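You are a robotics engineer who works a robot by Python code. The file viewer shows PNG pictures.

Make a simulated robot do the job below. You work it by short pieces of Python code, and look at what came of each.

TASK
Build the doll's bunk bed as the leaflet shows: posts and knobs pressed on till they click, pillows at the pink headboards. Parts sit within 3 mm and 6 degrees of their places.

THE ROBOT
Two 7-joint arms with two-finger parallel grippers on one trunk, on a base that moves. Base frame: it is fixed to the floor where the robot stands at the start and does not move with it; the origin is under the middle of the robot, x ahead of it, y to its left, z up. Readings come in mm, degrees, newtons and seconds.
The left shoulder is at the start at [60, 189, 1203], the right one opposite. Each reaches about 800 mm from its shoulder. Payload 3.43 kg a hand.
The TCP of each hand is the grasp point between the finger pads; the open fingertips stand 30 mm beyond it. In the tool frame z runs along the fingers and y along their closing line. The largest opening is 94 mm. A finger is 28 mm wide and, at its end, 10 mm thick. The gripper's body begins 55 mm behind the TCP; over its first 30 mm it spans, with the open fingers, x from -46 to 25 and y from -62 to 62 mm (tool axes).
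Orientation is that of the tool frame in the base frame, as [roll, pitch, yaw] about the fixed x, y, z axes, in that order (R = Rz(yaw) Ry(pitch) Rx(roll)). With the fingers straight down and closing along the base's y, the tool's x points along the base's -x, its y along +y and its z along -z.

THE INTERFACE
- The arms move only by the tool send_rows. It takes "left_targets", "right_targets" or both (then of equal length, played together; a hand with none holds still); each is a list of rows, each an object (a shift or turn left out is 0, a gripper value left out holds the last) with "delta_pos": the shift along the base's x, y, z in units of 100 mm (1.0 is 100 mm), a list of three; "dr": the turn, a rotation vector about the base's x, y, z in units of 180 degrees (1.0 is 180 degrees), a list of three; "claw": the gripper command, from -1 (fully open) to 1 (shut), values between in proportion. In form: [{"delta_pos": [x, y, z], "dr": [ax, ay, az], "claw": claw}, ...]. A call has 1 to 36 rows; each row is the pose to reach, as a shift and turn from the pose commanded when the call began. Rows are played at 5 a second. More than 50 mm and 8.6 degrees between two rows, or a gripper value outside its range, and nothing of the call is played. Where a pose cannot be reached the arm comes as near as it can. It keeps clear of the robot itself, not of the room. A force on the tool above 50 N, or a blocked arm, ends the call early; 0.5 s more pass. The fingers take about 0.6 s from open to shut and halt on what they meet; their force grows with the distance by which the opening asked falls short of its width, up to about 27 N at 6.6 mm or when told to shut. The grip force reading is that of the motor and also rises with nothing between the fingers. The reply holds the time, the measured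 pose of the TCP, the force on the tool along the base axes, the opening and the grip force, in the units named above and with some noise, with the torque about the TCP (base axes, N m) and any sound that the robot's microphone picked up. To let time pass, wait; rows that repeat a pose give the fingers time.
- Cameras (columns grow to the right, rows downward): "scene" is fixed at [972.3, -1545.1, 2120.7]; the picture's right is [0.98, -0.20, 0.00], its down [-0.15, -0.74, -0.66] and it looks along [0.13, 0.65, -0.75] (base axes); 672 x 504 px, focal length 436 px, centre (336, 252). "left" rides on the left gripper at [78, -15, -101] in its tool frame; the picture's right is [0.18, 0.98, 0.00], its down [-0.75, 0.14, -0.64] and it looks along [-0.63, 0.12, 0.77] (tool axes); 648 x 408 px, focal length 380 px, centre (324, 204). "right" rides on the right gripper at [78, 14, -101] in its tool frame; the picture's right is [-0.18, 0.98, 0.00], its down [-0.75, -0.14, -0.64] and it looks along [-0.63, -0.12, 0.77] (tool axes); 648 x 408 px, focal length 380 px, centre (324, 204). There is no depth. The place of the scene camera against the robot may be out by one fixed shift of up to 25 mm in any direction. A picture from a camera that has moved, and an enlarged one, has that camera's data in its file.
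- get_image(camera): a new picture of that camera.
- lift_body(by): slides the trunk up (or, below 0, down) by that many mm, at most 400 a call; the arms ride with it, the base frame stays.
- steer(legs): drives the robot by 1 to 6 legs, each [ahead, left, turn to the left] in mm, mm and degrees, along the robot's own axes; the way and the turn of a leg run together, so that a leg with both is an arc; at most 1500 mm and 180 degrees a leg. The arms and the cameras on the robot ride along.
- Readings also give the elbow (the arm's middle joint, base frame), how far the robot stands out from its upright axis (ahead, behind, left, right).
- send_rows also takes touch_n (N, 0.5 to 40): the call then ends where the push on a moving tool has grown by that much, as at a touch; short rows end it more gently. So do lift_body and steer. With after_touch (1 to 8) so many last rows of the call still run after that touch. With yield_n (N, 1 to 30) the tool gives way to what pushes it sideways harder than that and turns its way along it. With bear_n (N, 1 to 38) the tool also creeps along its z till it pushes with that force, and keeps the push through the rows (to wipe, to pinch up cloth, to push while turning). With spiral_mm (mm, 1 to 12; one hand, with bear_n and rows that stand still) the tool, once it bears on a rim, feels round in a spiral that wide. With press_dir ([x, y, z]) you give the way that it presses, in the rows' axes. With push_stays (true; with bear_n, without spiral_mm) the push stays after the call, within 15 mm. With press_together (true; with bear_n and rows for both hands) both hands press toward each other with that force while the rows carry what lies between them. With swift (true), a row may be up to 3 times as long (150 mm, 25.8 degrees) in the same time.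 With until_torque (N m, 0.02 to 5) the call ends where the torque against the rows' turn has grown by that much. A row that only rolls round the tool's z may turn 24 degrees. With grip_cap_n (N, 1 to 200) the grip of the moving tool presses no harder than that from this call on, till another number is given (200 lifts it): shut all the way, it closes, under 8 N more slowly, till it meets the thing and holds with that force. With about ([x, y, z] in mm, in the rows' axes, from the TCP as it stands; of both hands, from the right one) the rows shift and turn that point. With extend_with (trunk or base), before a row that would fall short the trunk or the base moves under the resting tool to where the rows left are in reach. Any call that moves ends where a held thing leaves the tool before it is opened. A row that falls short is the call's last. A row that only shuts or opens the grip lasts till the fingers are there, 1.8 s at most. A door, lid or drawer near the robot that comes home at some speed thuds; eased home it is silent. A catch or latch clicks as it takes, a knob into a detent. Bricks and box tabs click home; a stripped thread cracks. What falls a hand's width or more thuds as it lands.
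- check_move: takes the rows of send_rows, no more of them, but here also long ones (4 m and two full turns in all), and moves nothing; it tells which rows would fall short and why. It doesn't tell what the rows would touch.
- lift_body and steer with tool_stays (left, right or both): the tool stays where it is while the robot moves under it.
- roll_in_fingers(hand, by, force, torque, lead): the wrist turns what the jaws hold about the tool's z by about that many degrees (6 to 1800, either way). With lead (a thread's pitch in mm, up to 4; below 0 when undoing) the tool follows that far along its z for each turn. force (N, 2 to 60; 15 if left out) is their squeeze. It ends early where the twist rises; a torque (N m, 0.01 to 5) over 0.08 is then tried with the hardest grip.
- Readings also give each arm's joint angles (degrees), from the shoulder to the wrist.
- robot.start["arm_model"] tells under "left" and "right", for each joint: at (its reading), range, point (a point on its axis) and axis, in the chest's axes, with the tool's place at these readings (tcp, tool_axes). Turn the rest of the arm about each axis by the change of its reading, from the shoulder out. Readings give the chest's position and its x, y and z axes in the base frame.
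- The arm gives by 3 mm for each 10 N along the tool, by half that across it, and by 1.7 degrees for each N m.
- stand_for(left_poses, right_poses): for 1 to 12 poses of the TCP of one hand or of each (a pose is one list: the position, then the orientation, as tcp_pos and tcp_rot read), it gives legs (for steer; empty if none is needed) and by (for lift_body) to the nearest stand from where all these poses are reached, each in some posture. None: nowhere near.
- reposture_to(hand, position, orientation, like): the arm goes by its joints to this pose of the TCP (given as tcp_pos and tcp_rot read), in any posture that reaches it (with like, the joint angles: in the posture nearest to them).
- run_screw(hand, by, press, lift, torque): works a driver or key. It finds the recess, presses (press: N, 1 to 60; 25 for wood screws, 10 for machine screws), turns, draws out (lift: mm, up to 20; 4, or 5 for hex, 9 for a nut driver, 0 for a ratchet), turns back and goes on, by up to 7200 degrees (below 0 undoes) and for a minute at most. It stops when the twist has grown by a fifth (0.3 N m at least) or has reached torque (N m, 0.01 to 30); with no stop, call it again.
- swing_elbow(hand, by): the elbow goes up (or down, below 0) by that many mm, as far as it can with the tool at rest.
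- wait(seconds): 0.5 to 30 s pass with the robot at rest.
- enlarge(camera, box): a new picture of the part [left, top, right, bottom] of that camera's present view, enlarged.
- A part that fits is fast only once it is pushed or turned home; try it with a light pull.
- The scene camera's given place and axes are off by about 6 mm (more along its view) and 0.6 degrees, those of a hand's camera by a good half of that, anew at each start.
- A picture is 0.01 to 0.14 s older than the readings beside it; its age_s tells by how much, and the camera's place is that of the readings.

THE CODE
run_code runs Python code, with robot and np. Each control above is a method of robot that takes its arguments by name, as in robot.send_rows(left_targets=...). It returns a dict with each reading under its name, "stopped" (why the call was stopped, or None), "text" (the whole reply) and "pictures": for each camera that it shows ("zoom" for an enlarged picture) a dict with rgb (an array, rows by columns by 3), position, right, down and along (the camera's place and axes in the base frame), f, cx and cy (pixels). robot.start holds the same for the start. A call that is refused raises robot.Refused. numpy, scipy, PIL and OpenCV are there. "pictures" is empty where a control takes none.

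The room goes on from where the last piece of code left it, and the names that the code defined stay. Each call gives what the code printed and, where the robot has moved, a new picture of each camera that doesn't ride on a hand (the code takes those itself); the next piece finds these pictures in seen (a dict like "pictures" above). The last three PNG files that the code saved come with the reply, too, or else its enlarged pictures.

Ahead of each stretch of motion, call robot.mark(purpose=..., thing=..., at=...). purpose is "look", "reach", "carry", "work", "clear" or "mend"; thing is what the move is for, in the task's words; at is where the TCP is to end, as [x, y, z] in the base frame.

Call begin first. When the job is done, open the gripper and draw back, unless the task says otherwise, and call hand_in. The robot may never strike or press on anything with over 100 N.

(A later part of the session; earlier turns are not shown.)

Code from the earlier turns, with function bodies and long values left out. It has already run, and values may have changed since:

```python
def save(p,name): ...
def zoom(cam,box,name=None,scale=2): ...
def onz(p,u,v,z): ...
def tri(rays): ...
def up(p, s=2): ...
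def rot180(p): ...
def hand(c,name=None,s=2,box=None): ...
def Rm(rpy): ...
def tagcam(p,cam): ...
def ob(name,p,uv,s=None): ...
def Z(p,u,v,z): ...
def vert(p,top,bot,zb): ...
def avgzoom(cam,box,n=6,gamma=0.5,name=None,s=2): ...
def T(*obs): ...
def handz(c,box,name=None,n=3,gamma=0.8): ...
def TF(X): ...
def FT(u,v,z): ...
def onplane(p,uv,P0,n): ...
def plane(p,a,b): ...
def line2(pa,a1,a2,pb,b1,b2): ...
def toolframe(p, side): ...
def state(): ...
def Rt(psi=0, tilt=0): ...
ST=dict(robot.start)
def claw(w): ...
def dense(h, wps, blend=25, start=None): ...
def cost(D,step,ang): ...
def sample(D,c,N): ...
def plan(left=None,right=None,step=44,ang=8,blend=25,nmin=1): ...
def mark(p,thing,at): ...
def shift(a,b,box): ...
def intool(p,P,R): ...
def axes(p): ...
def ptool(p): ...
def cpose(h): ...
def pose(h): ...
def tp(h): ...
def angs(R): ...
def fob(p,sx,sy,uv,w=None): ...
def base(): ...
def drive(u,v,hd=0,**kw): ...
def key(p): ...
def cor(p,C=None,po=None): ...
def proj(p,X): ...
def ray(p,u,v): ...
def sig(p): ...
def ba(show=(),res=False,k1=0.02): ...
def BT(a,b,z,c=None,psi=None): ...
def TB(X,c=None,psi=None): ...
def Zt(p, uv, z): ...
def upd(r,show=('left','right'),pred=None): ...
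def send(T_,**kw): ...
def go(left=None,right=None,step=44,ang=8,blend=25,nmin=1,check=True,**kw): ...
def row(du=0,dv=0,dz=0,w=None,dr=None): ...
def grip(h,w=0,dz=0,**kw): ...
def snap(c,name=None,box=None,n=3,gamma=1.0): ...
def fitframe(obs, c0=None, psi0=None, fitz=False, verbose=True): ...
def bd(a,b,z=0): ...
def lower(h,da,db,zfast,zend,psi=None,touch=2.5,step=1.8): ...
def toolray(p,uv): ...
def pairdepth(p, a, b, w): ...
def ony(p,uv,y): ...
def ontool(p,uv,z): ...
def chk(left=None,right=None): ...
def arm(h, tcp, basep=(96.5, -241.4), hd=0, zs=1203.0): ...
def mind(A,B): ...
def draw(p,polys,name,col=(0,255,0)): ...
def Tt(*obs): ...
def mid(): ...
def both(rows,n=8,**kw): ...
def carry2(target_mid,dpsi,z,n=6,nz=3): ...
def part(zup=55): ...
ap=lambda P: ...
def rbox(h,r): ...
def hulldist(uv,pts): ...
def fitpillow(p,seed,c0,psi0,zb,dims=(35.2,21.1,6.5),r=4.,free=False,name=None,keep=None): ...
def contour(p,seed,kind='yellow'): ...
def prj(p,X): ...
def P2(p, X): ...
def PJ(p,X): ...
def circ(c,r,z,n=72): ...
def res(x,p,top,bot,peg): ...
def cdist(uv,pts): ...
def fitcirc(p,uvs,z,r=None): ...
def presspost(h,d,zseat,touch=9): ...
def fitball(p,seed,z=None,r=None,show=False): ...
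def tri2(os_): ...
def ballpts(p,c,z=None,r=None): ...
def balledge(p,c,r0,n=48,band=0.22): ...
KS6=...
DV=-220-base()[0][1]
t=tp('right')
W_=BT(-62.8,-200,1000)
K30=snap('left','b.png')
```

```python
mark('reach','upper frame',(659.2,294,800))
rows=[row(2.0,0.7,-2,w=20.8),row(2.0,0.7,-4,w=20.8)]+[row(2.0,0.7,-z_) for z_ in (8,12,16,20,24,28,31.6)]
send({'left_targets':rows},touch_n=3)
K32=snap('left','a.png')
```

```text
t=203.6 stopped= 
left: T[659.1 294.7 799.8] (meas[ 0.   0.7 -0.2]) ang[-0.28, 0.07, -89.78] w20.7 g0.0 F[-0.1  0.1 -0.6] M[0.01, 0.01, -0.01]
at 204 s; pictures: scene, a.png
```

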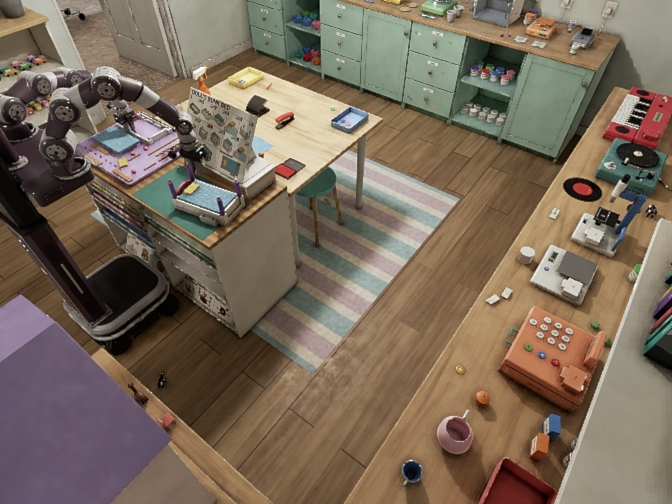

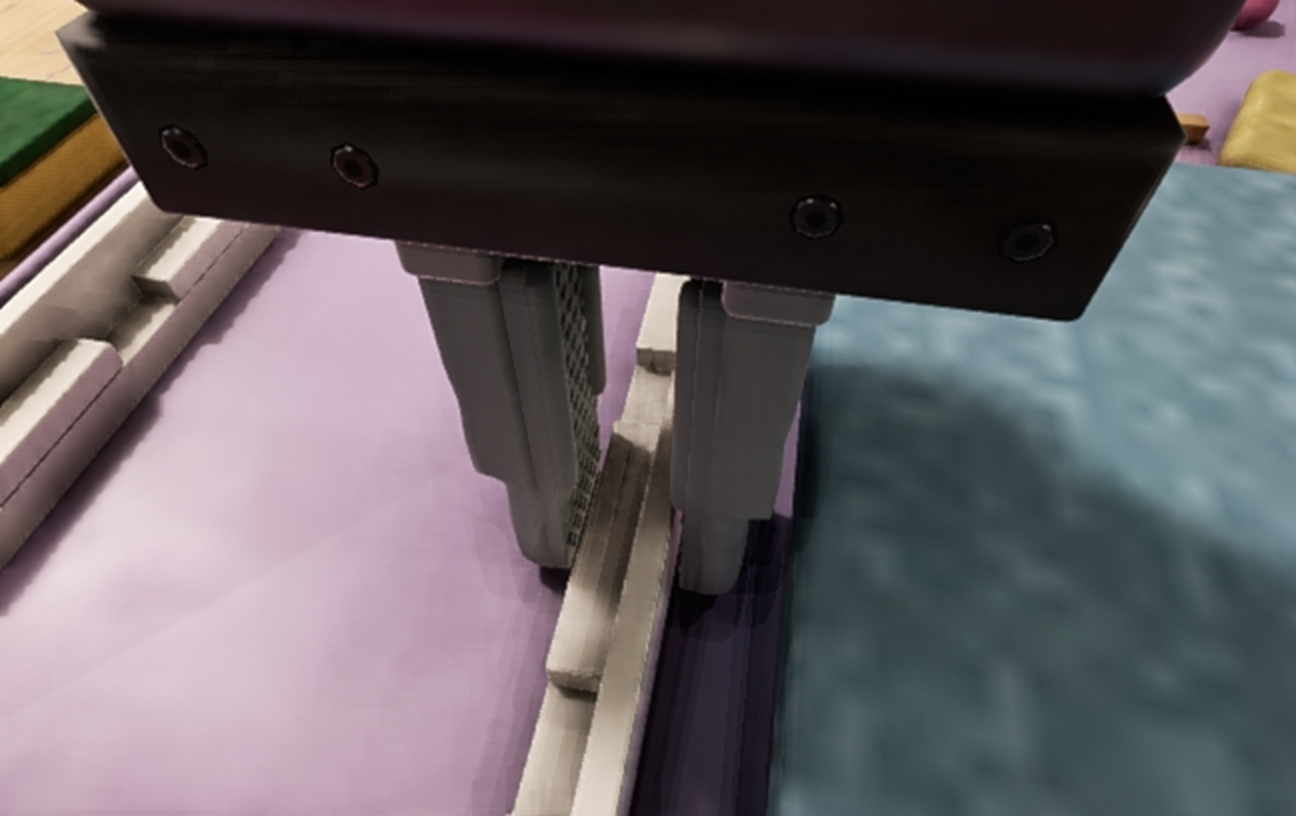

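```python
send({'left_targets':[row(dz=-1.5),row(dz=-1.5,w=0),row(dz=-1.5,w=0)]})
K33=snap('left'); KS7=snap('scene',box=[112,98,182,151]); T33=tp('left').copy()
mark('carry','upper frame',(659,294,845))
send({'left_targets':[row(dz=3),row(dz=10),row(dz=25),row(dz=45)]})
K34=snap('left','a.png'); KS8=snap('scene','b.png',box=[112,98,182,151])
save(K33,'c.png')
```

```text
t=204.5 stopped= {'left_mean force': [-0.22, -0.18, 0.58], 'right_mean force': [-0.09, -0.11, -0.18]}
left: T[659.  294.6 798.4] (meas[-0.1 -0.2  0.1]) ang[-0.09, 0.17, -89.84] w16.6 g27.6 F[ 0.4 -0.3  0.6] M[0.08, -0.06, -0.02]
t=206.1 stopped= 
left: T[659.  294.5 843. ] (meas[ 0.  -0.  -0.3]) ang[-0.08, 0.11, -89.88] w16.6 g27.4 F[-0.2  0.5 -1.6] M[0.02, 0.12, -0.01]
at 206 s; pictures: scene, a.png, b.png, c.png
```

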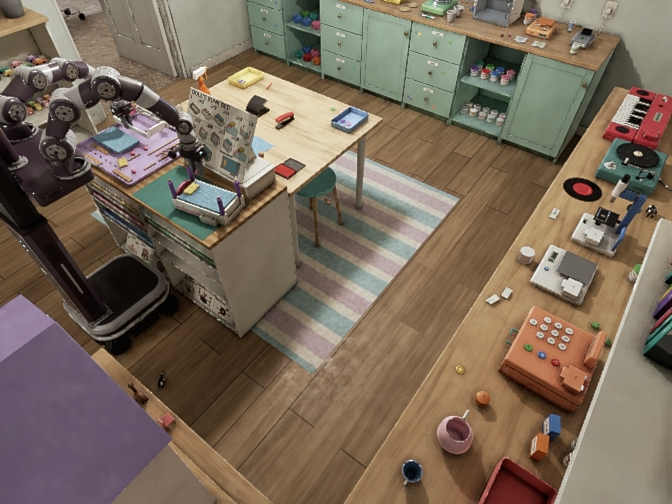

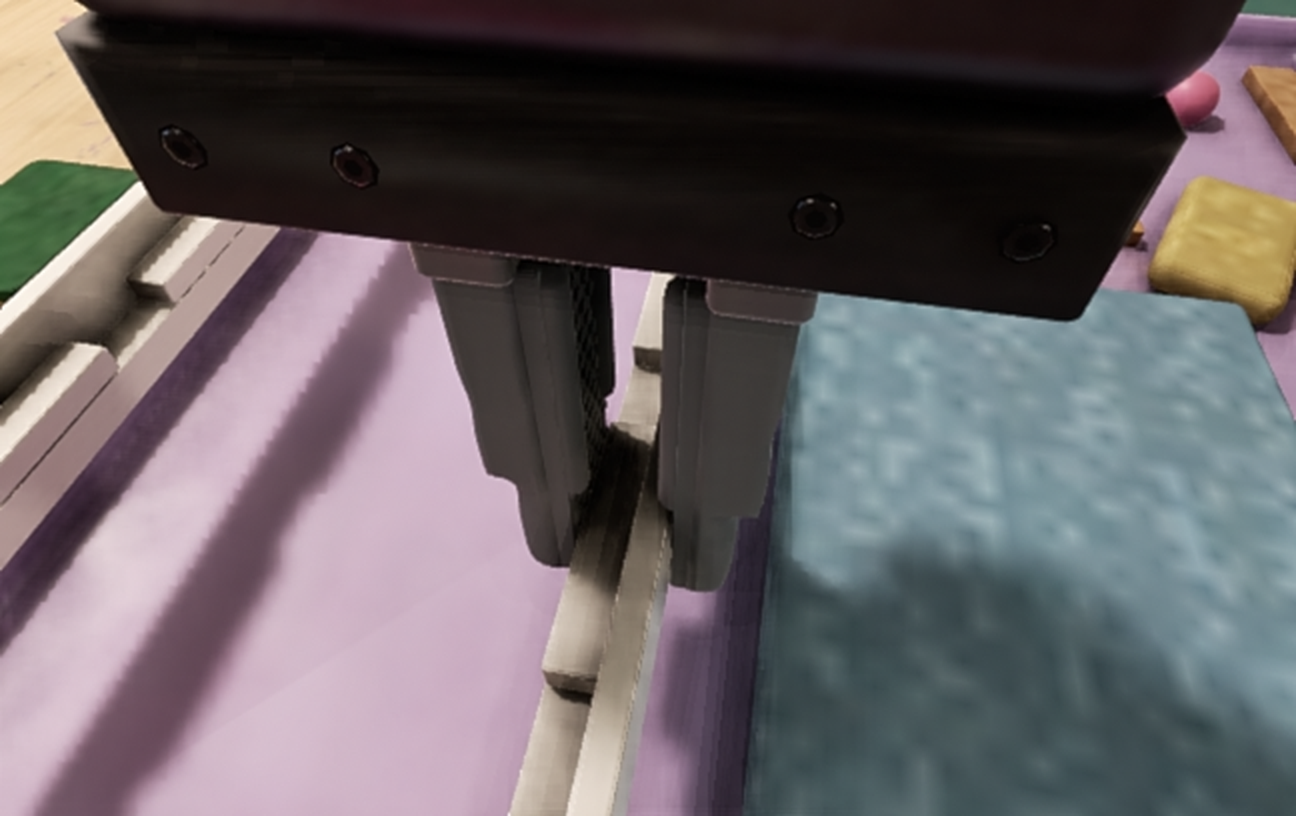

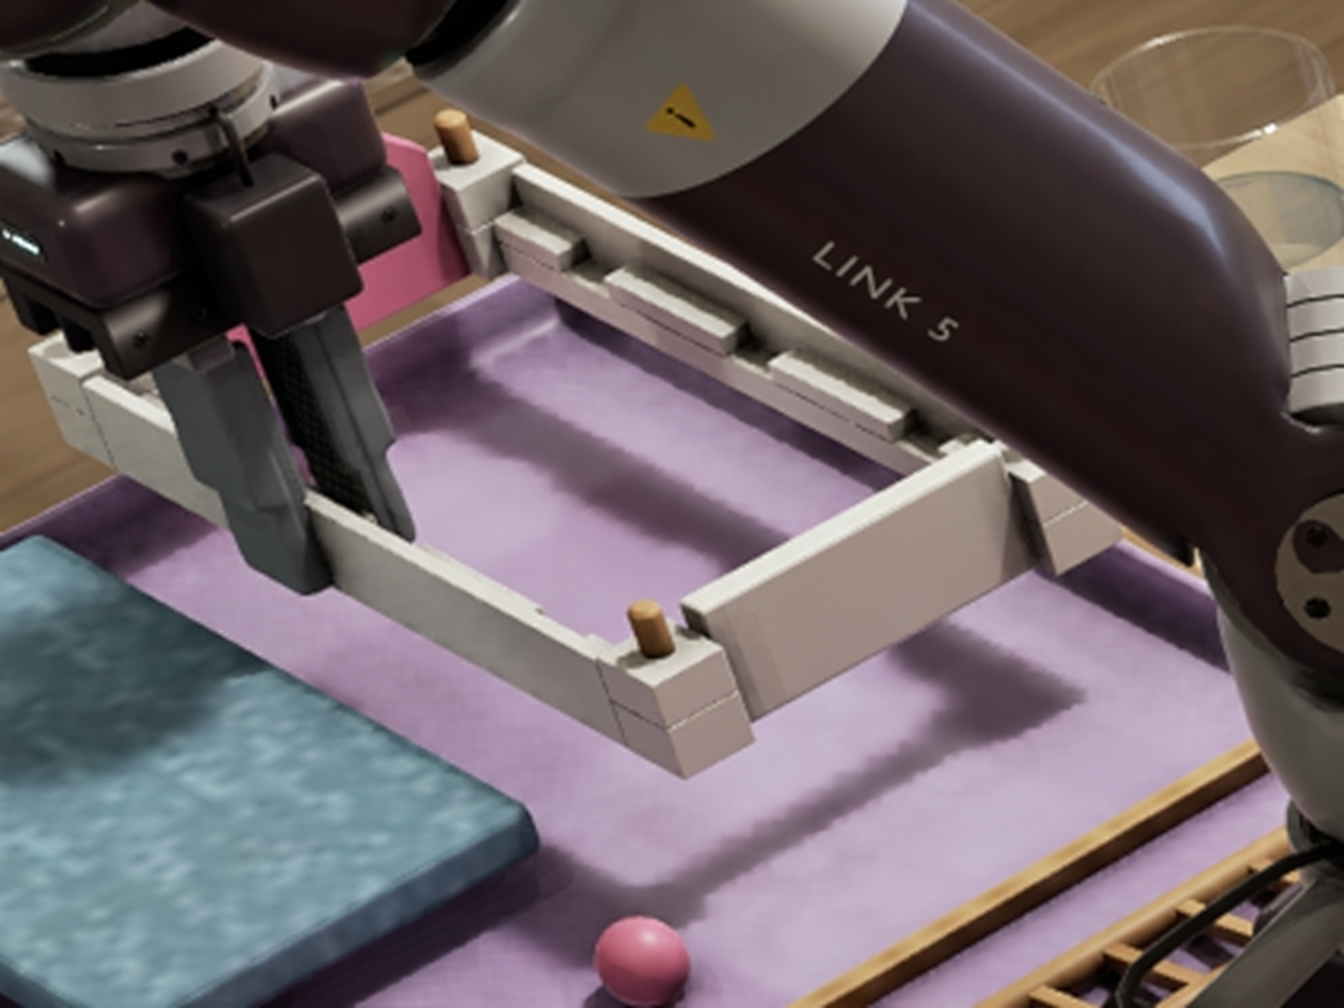

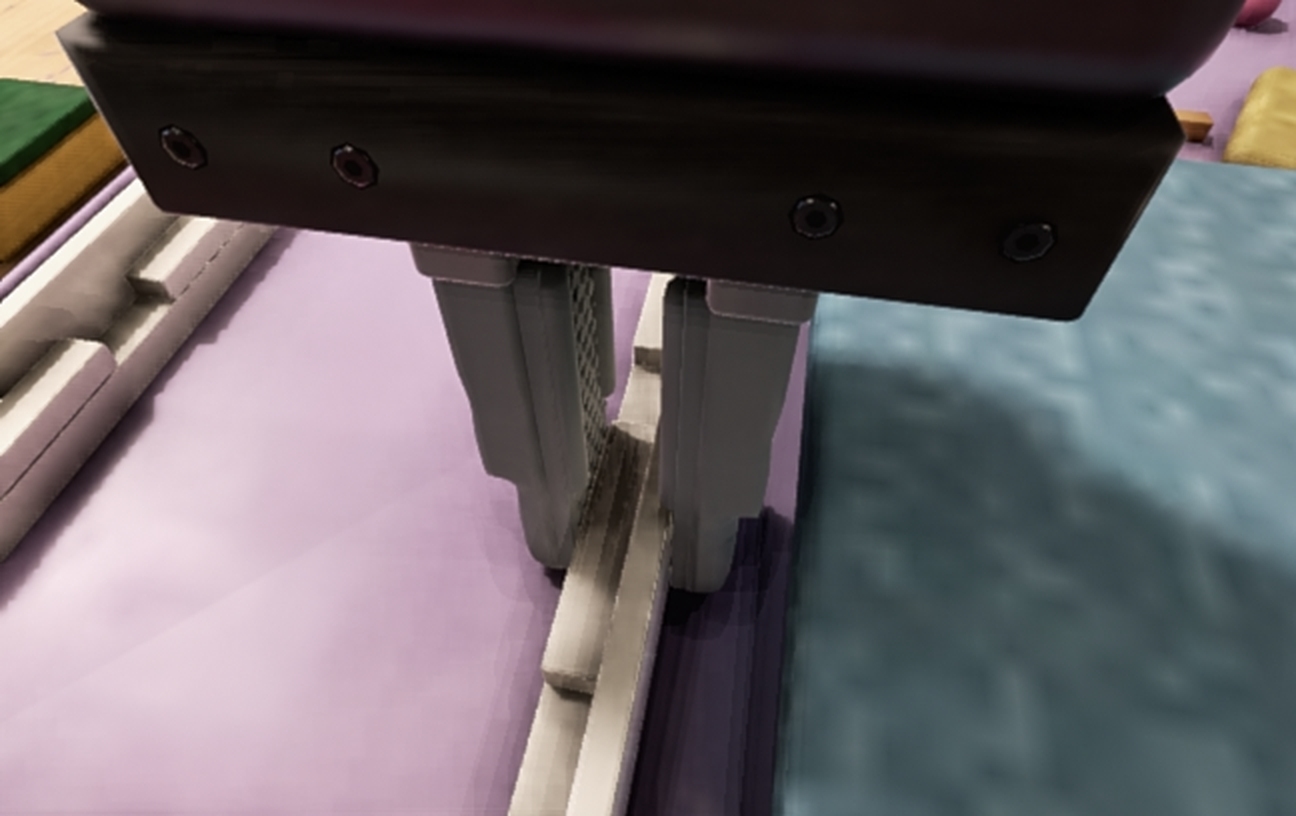

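```python
cB,pB=fitframe([(KS6,(-62.8,127.7,921),(20,288)),(KS6,(62.8,127.7,921),(296,47)),(KS6,(62.8,-127.7,921),(1010,282)),(KS6,(-62.8,-127.7,921),(752,542))])
BC=np.array([520.1,-470.6]); BPSI=11.25
G=BT(-66.1,26.1,975); DV=-220-base()[0][1]
mark('carry','upper frame',G)
go(left=[((630,260,900),Rt(-89),0),((505,90,975),Rt(-85),0),((G[0],G[1]-DV,975),Rt(BPSI-90),0)],step=32,blend=40)
if not ST['stopped']:
    drive(92,-220,0)
    K35=snap('left','a.png'); K36=snap('right','b.png'); KS9=snap('scene','c.png',box=[155,140,265,223])
```

```text
frame [ 519.9 -472.7] 11.26 dz 0.0 res [[-0.0, 0.1], [0.1, 0.0], [-0.0, -0.2], [-0.0, 0.0]]
t=211.5 stopped= 
left: T[ 451.2 -267.5  973.8] (meas[ 0.  0. -0.]) ang[0.14, 0.26, -79.02] w16.6 g26.6 F[ 0.1  0.6 -1.7] M[0.03, 0.12, -0.01]
t=213.8 stopped= 
left: T[ 453.  -449.   974.5] (meas[0. 0. 0.]) ang[0.16, 0.17, -78.48] w16.6 g27.3 F[ 0.1 -0.1 -2.6] M[0.02, 0.11, 0.01]
right: T[ 502.2 -669.2 1001.4] (meas[0. 0. 0.]) ang[0.04, 0.1, 11.69] w22.5 g26.7 F[0.2 0.4 0.4] M[0.01, -0.02, 0.0]
base (array([  92.3, -217.6]), np.float64(-0.12497644790386396)) [213.2, -96.3, 42.3]
at 214 s; pictures: scene, a.png, b.png, c.png
```

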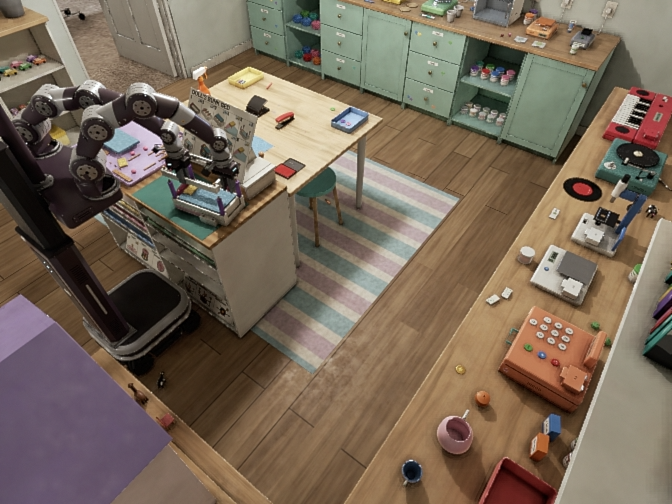

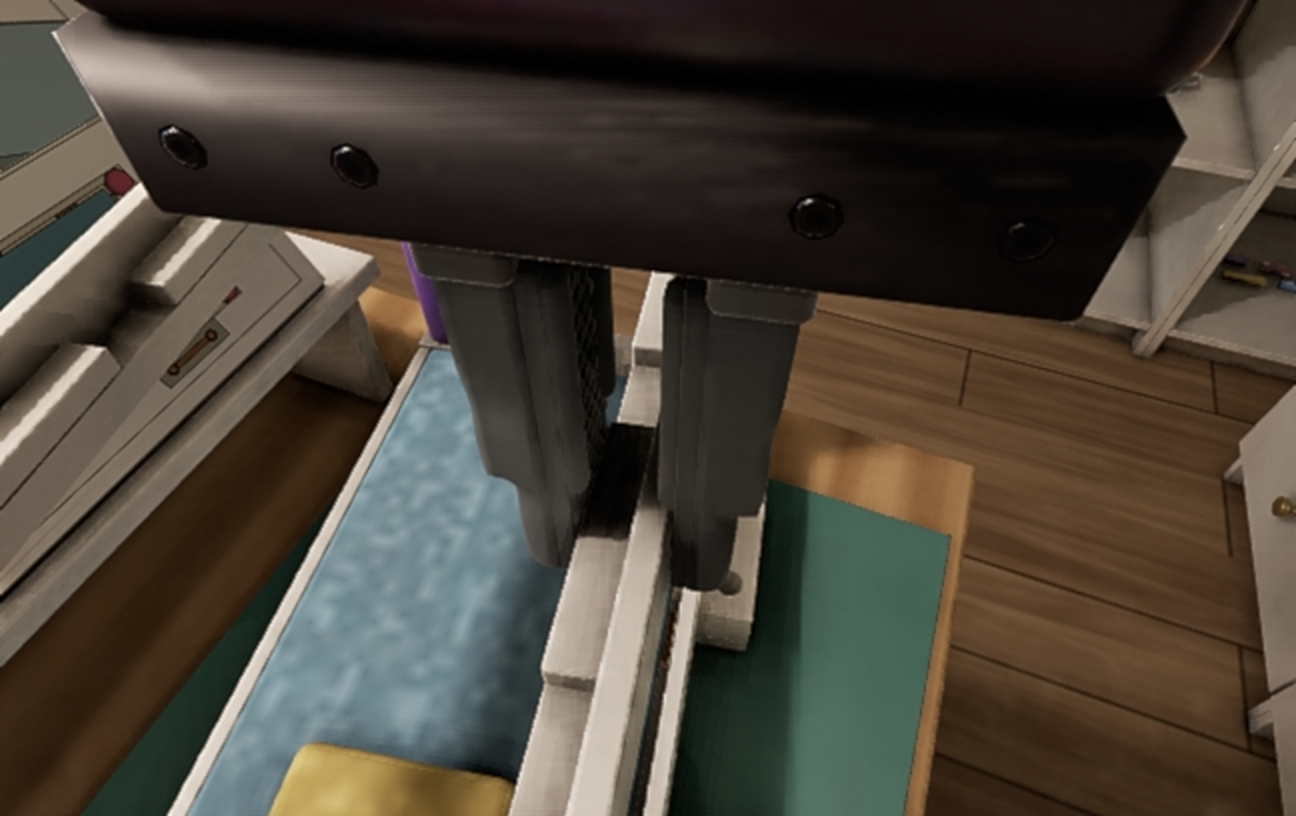

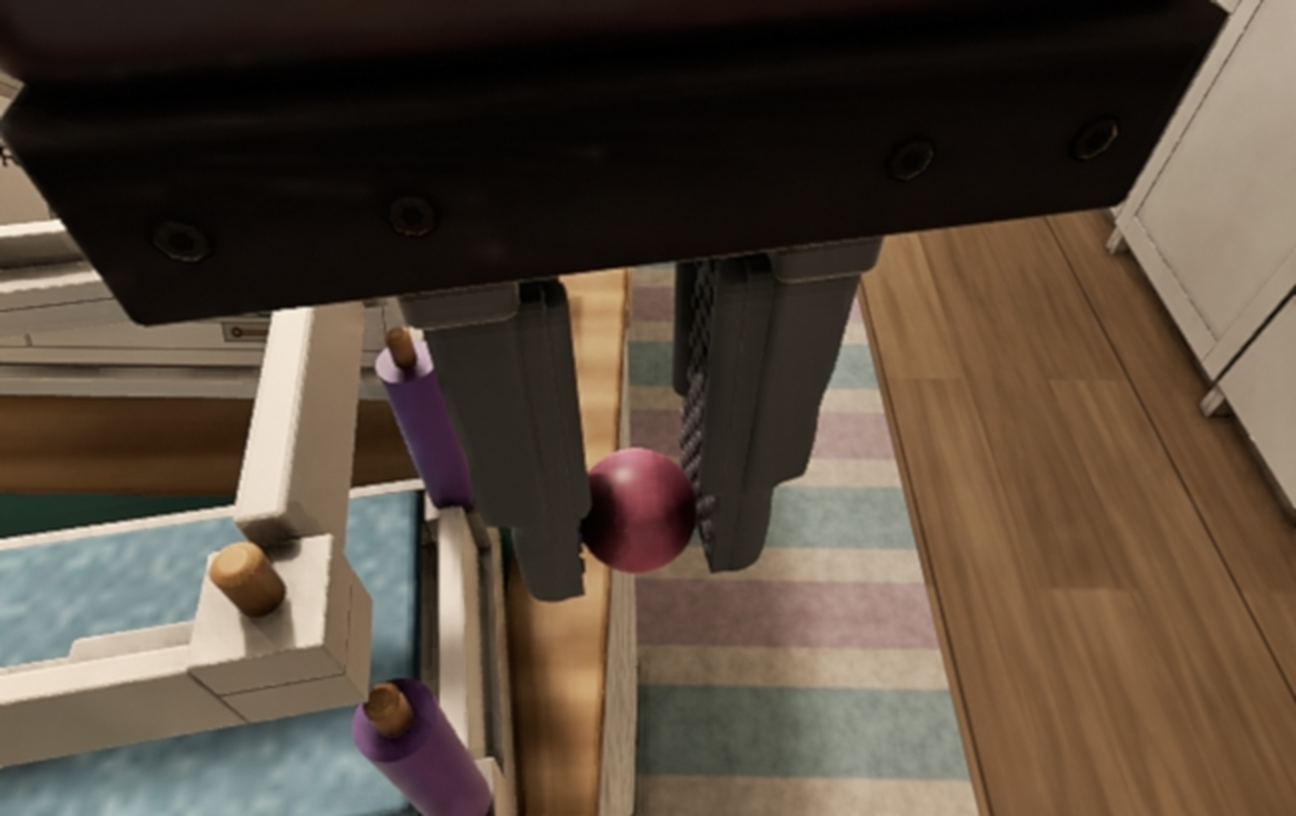

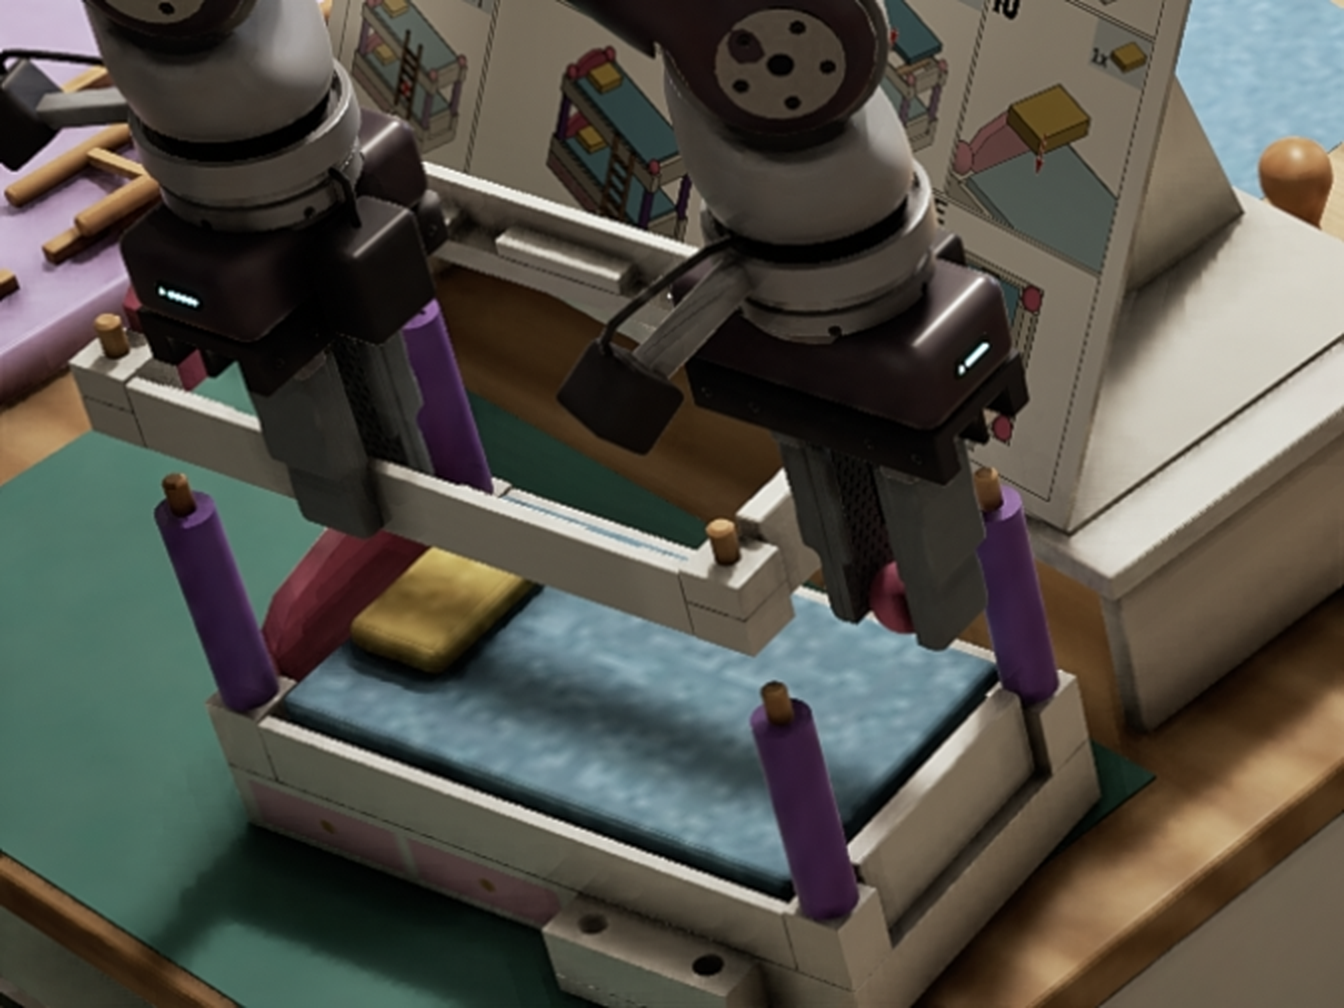

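```python
KS9a=snap('scene','a.png',box=[155,162,187,186]); KS9b=snap('scene','b.png',box=[199,179,231,203]); K36z=snap('right','c.png',box=[60,255,280,395])
```

```text
at 214 s; pictures: a.png, b.png, c.png
```

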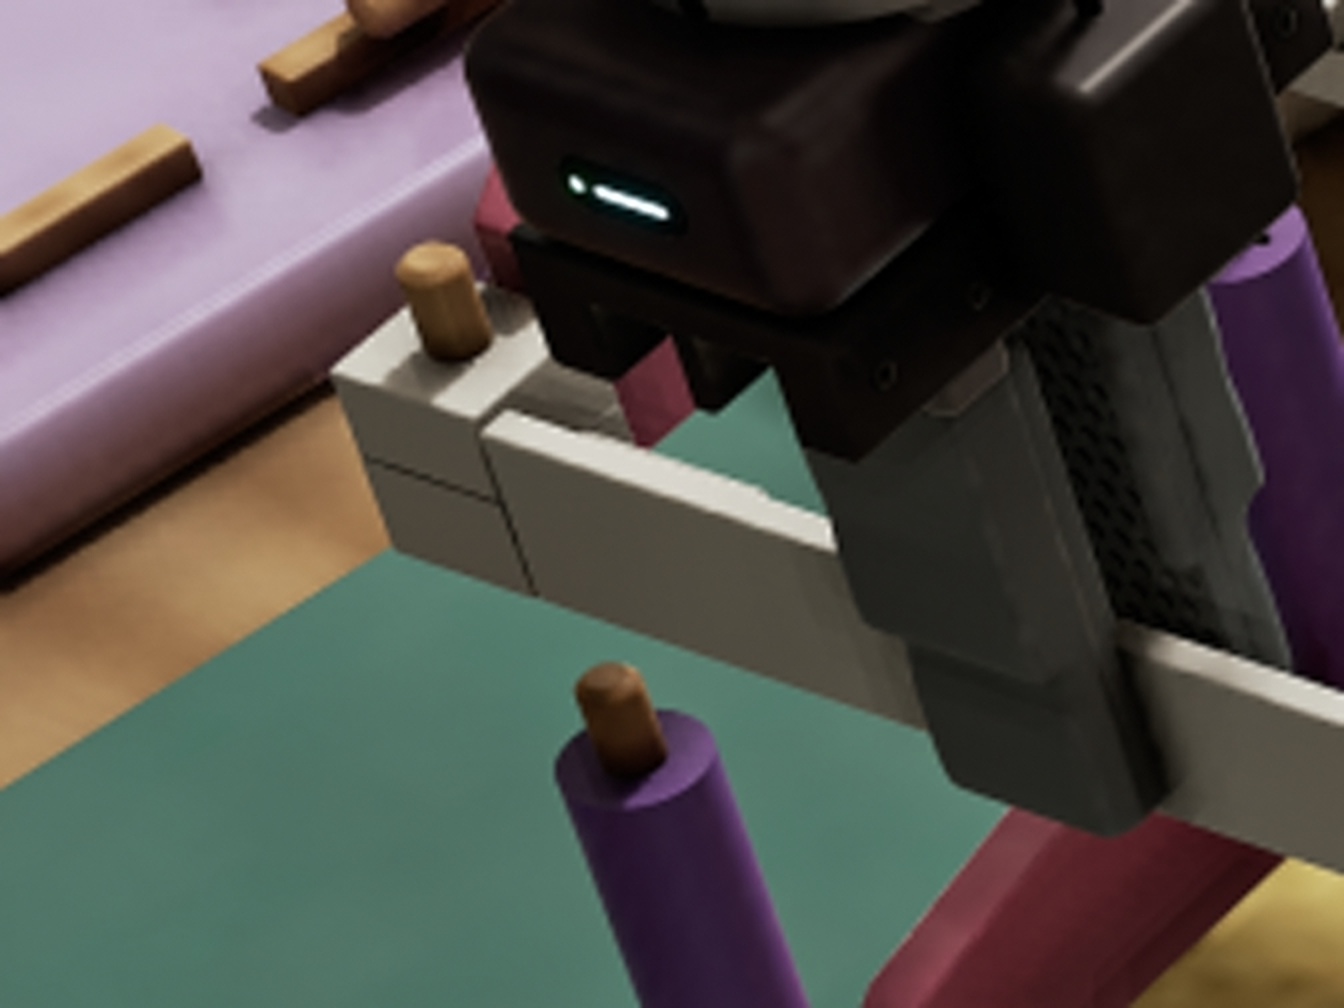

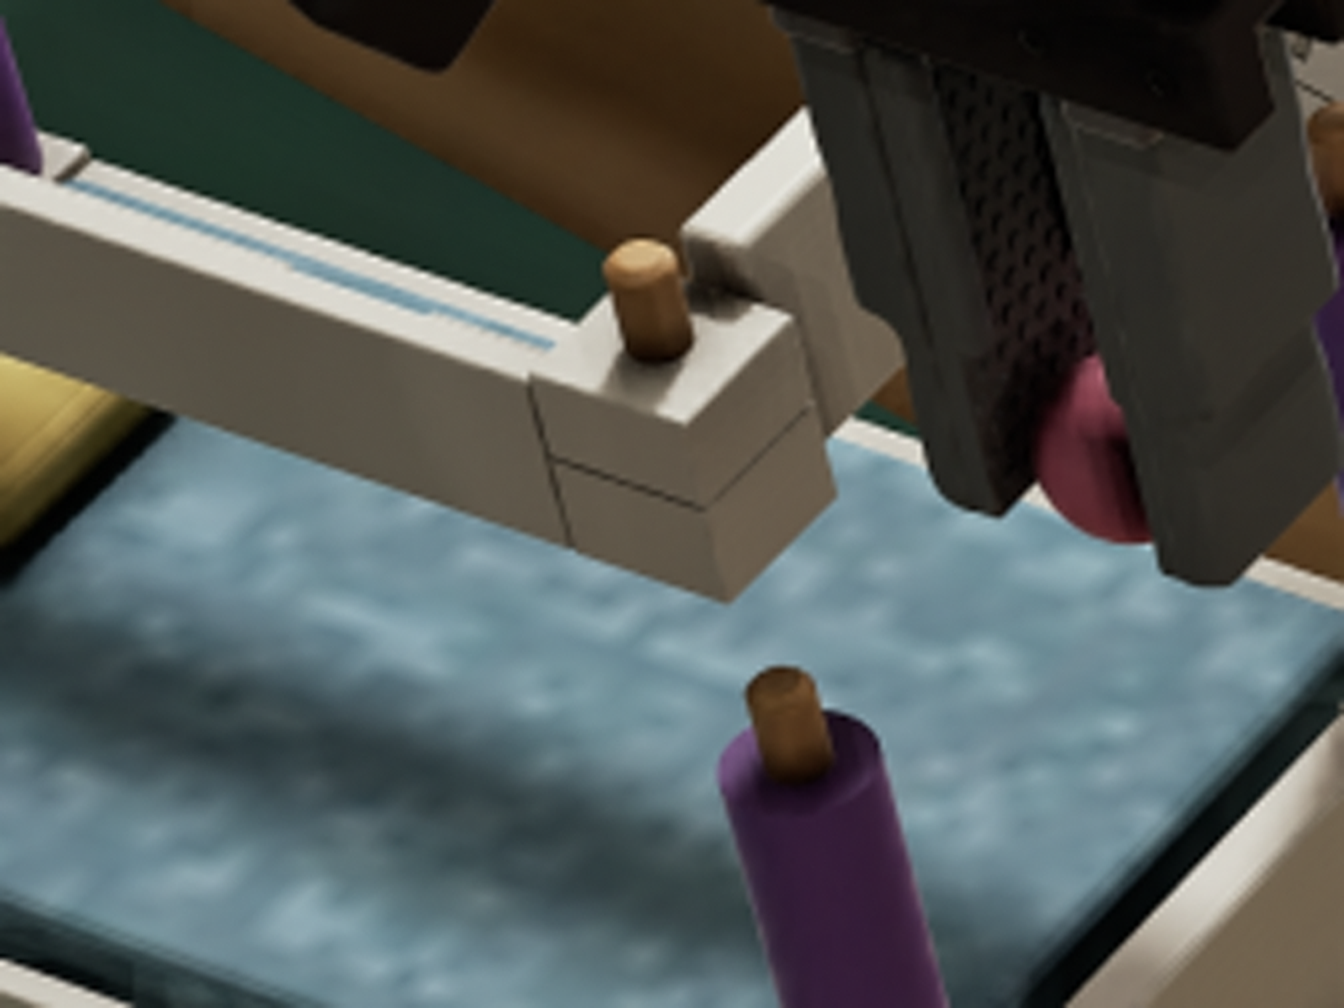

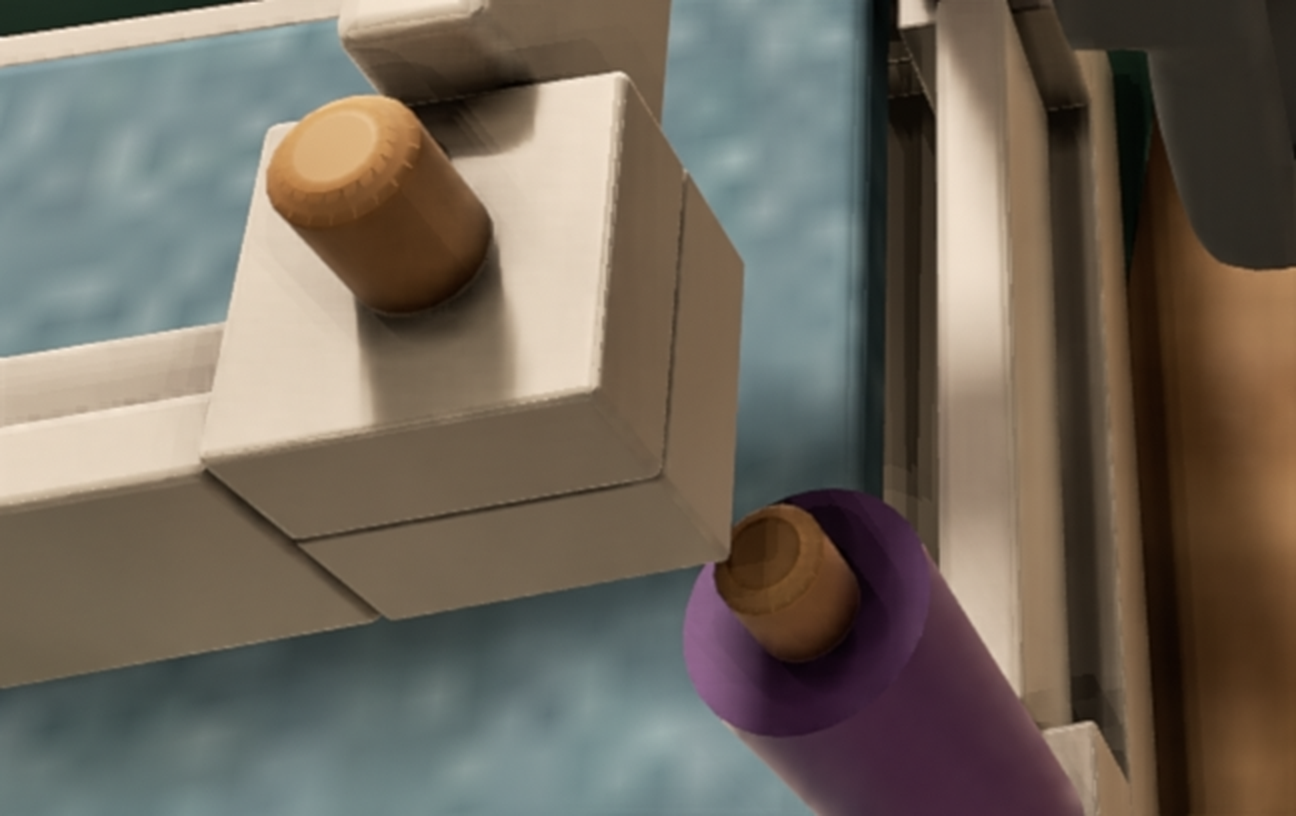

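```python
fNF=Tt((KS9b,(640,257)),(K36z,(335,146))); bNF=Tt((KS9b,(780,683)),(K36z,(763,556))); print('NF frame',fNF,'post',bNF)
zf=fNF[0][2]; zb=bNF[0][2]
fNH=Zt(KS9a,(431,259),zf); bNH=Zt(KS9a,(608,678),zb); fNFs=Zt(KS9b,(640,257),zf); bNFs=Zt(KS9b,(780,683),zb)
print(fNH,bNH,fNFs,bNFs)
ang=lambda a,b: np.degrees(np.arctan2(-(a[0]-b[0]),a[1]-b[1]))
print('yaw frame',ang(fNH,fNFs),'bed',ang(bNH,bNFs),'len',np.linalg.norm(fNH-fNFs),np.linalg.norm(bNH-bNFs))
print('d NH',bNH-fNH,'d NF',bNFs-fNFs)
print('right cam only',Zt(K36z,(763,556),921)-Zt(K36z,(335,146),tp('left')[2]-32.1+42.4))
print('scene only',Zt(KS9b,(780,683),921)-Zt(KS9b,(640,257),tp('left')[2]-32.1+42.4))
print('by kinematics',BT(-66.1,26.1,0)[:2]-tp('left')[:2])
```

```text
NF frame (array([ 486.8, -598.6,  982.6]), [0.27, 0.27]) post (array([ 484.1, -608. ,  918.9]), [0.37, 0.37])
[ 436.6 -347.2  982.6] [ 434.8 -356.9  918.9] [ 487.1 -598.6  982.6] [ 484.5 -608.1  918.9]
yaw frame 11.351178506353373 bed 11.180960437872823 len 256.37041967127755 256.0625289334262
d NH [ -1.8  -9.6 -63.6] d NF [ -2.6  -9.5 -63.6]
right cam only [ -2.2  -8.6 -63.8]
scene only [ -2.4  -9.2 -63.8]
by kinematics [-2.8 -8.9]
at 214 s; pictures: none, as the robot has not moved
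```

```python
G=tp('left')+np.array([-2.3,-9.2,-17]); mark('carry','upper frame',G)
send({'left_targets':[row(-1.6,-6.5,-4),row(-2.3,-9.2,-11),row(-2.3,-9.2,-17)]})
KS10a=snap('scene','a.png',box=[155,162,187,186]); KS10b=snap('scene','b.png',box=[199,179,231,203]); K37=snap('right','c.png',box=[60,255,280,395])
```

```text
t=214.8 stopped= 
left: T[ 451.4 -460.1  957.3] (meas[ 0.6 -0.1 -0.2]) ang[0.11, 0.25, -78.46] w16.6 g26.8 F[ 0.9 -0.1 -1.8] M[0.01, 0.11, 0.01]
at 215 s; pictures: scene, a.png, b.png, c.png
```

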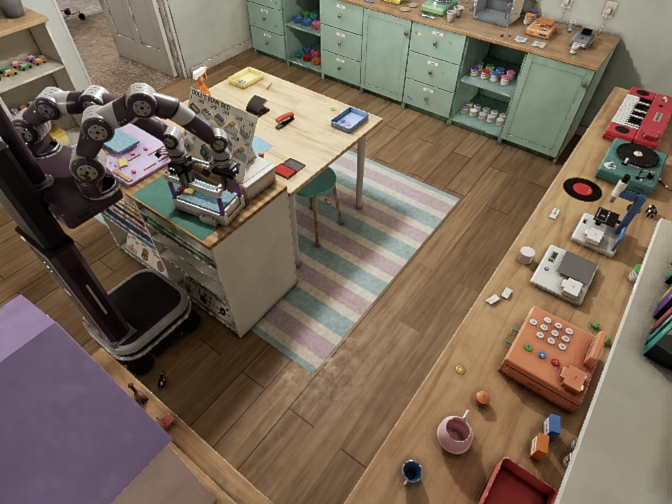

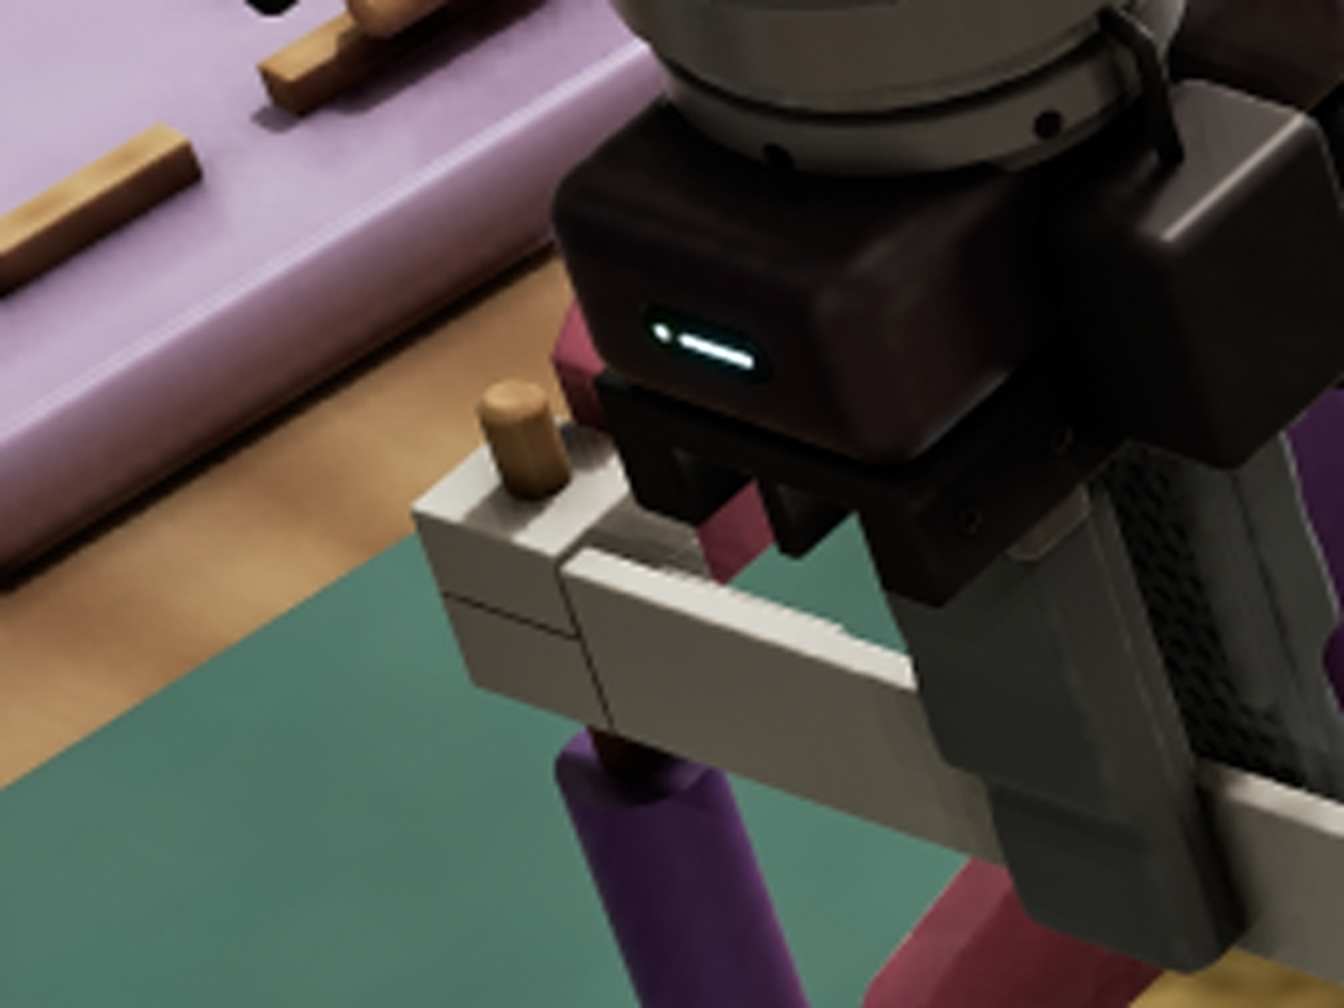

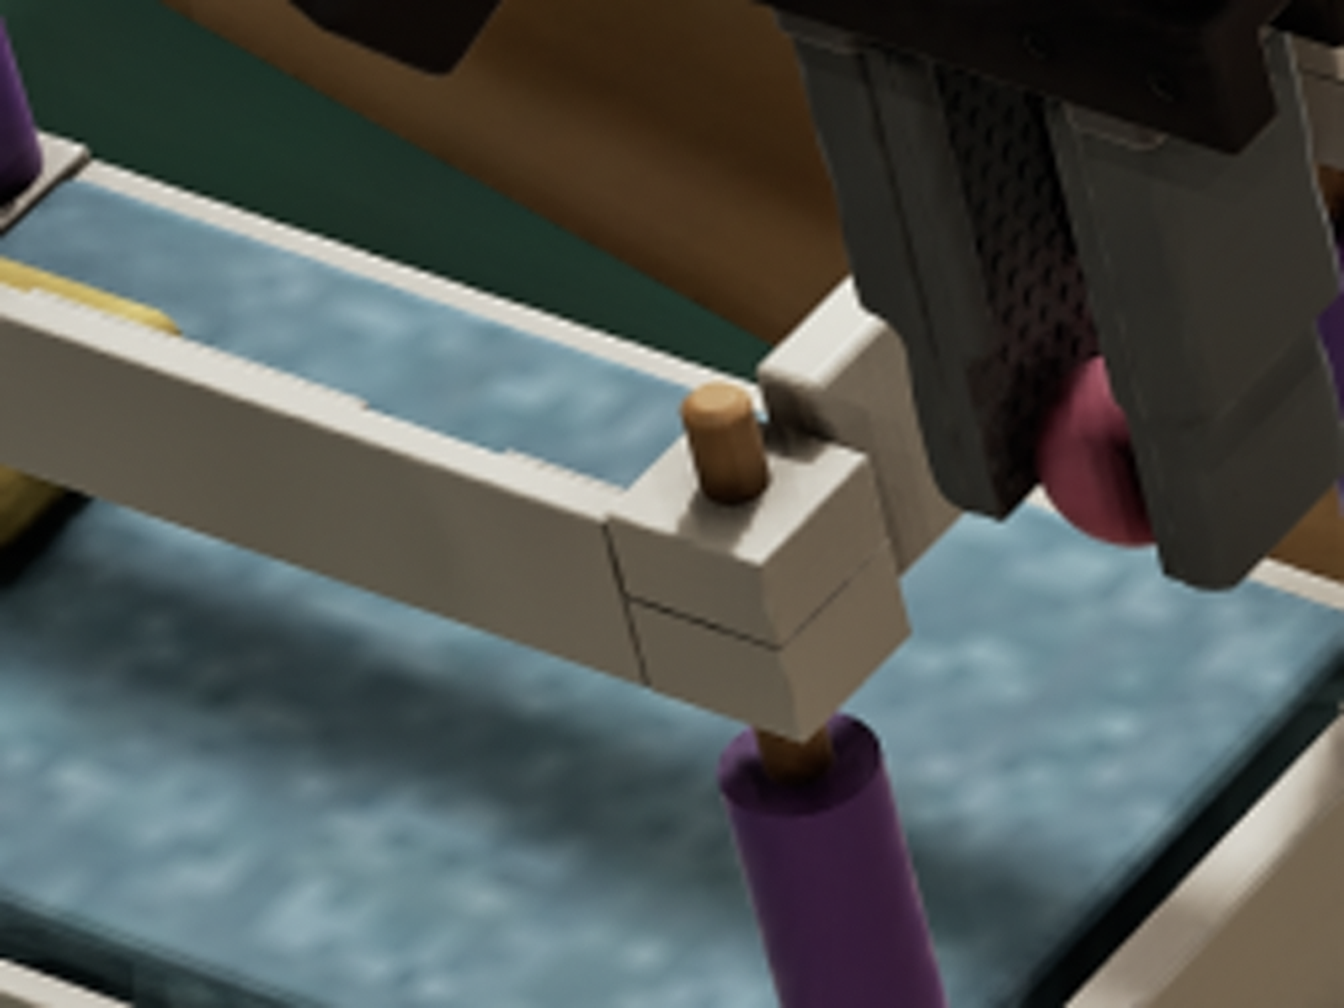

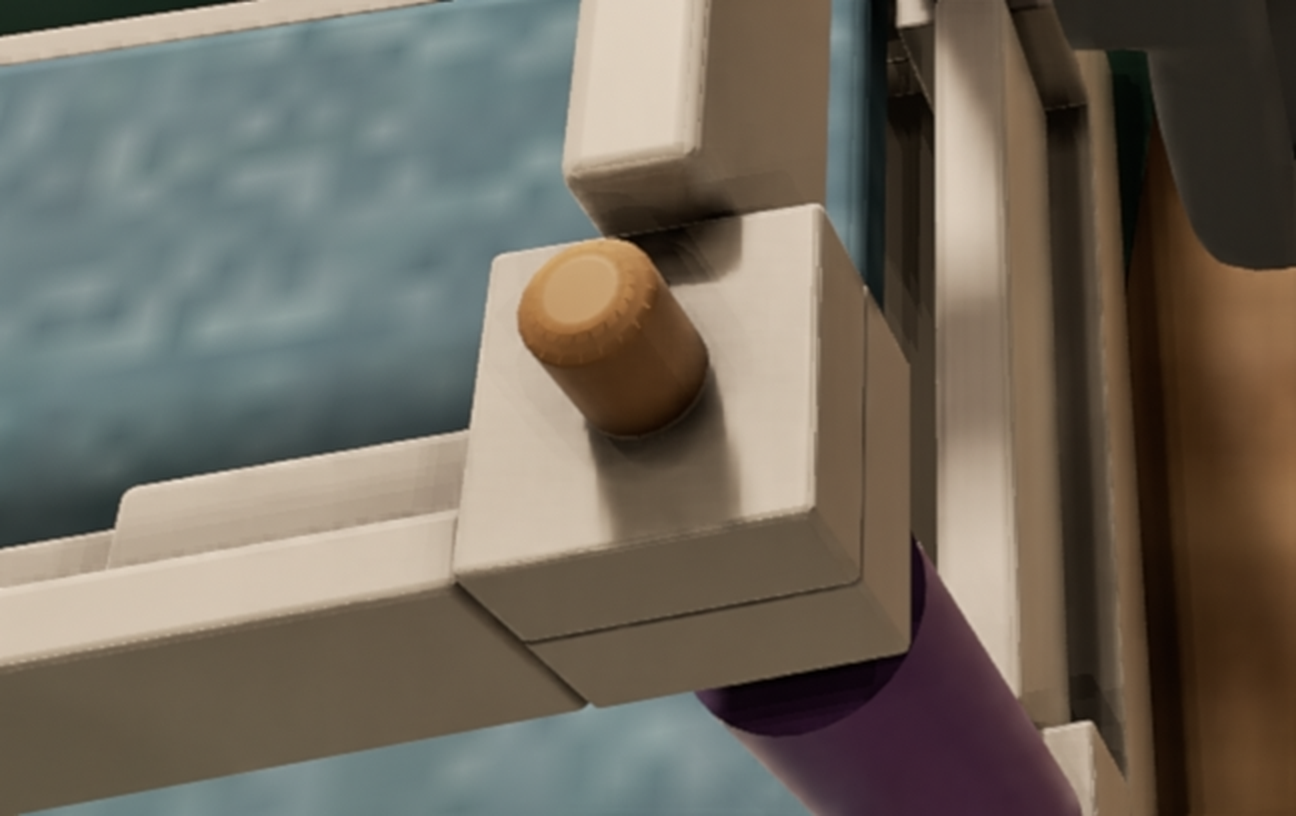

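```python
zf2=zf-(974.5-tp('left')[2])
print('d NH',bNH-Zt(KS10a,(513,398),zf2),'d NF',bNFs-Zt(KS10b,(717,401),zf2))
K37c=dict(K37); 
for k_ in ('position','right','down','along'): K37c[k_]=K36z[k_]
print('right',Zt(K36z,(763,556),zb)-Zt(K37c,(581,289),zf2))
print(Tt((KS10b,(717,401)),(K37c,(581,289))),bNF[0])
```

```text
d NH [ -0.7   0.5 -46.4] d NF [ -1.2   0.8 -46.4]
right [ -1.7   0.2 -46.4]
(array([ 486.4, -607.4,  963.9]), [0.28, 0.28]) [ 484.1 -608.   918.9]
at 215 s; pictures: none, as the robot has not moved
```

```python
G=tp('left')+np.array([-1.1,0.6,-18.3]); mark('work','upper frame',G)
rows=[row(-1.1,0.7,-0.7),row(-1.1,0.7,-2)]+[row(-1.1,0.7,-z_) for z_ in np.arange(3.5,23,1.5)]
r=send({'left_targets':rows},touch_n=6); print(r.get('heard'))
KS11=snap('scene','a.png',box=[155,150,255,225]); K38=snap('left','b.png')
```

```text
t=218.4 stopped=stopped in row 15 (left hand): the force on the tool changed by as much as was asked; the commanded pose now l 
left: T[ 450.5 -458.6  940.2] (meas[0.  0.3 0. ]) ang[0.34, 0.1, -78.6] w16.6 g26.8 F[ 0.2 -1.5  0.9] M[0.01, -0.03, -0.1]
None
at 218 s; pictures: scene, a.png, b.png
```

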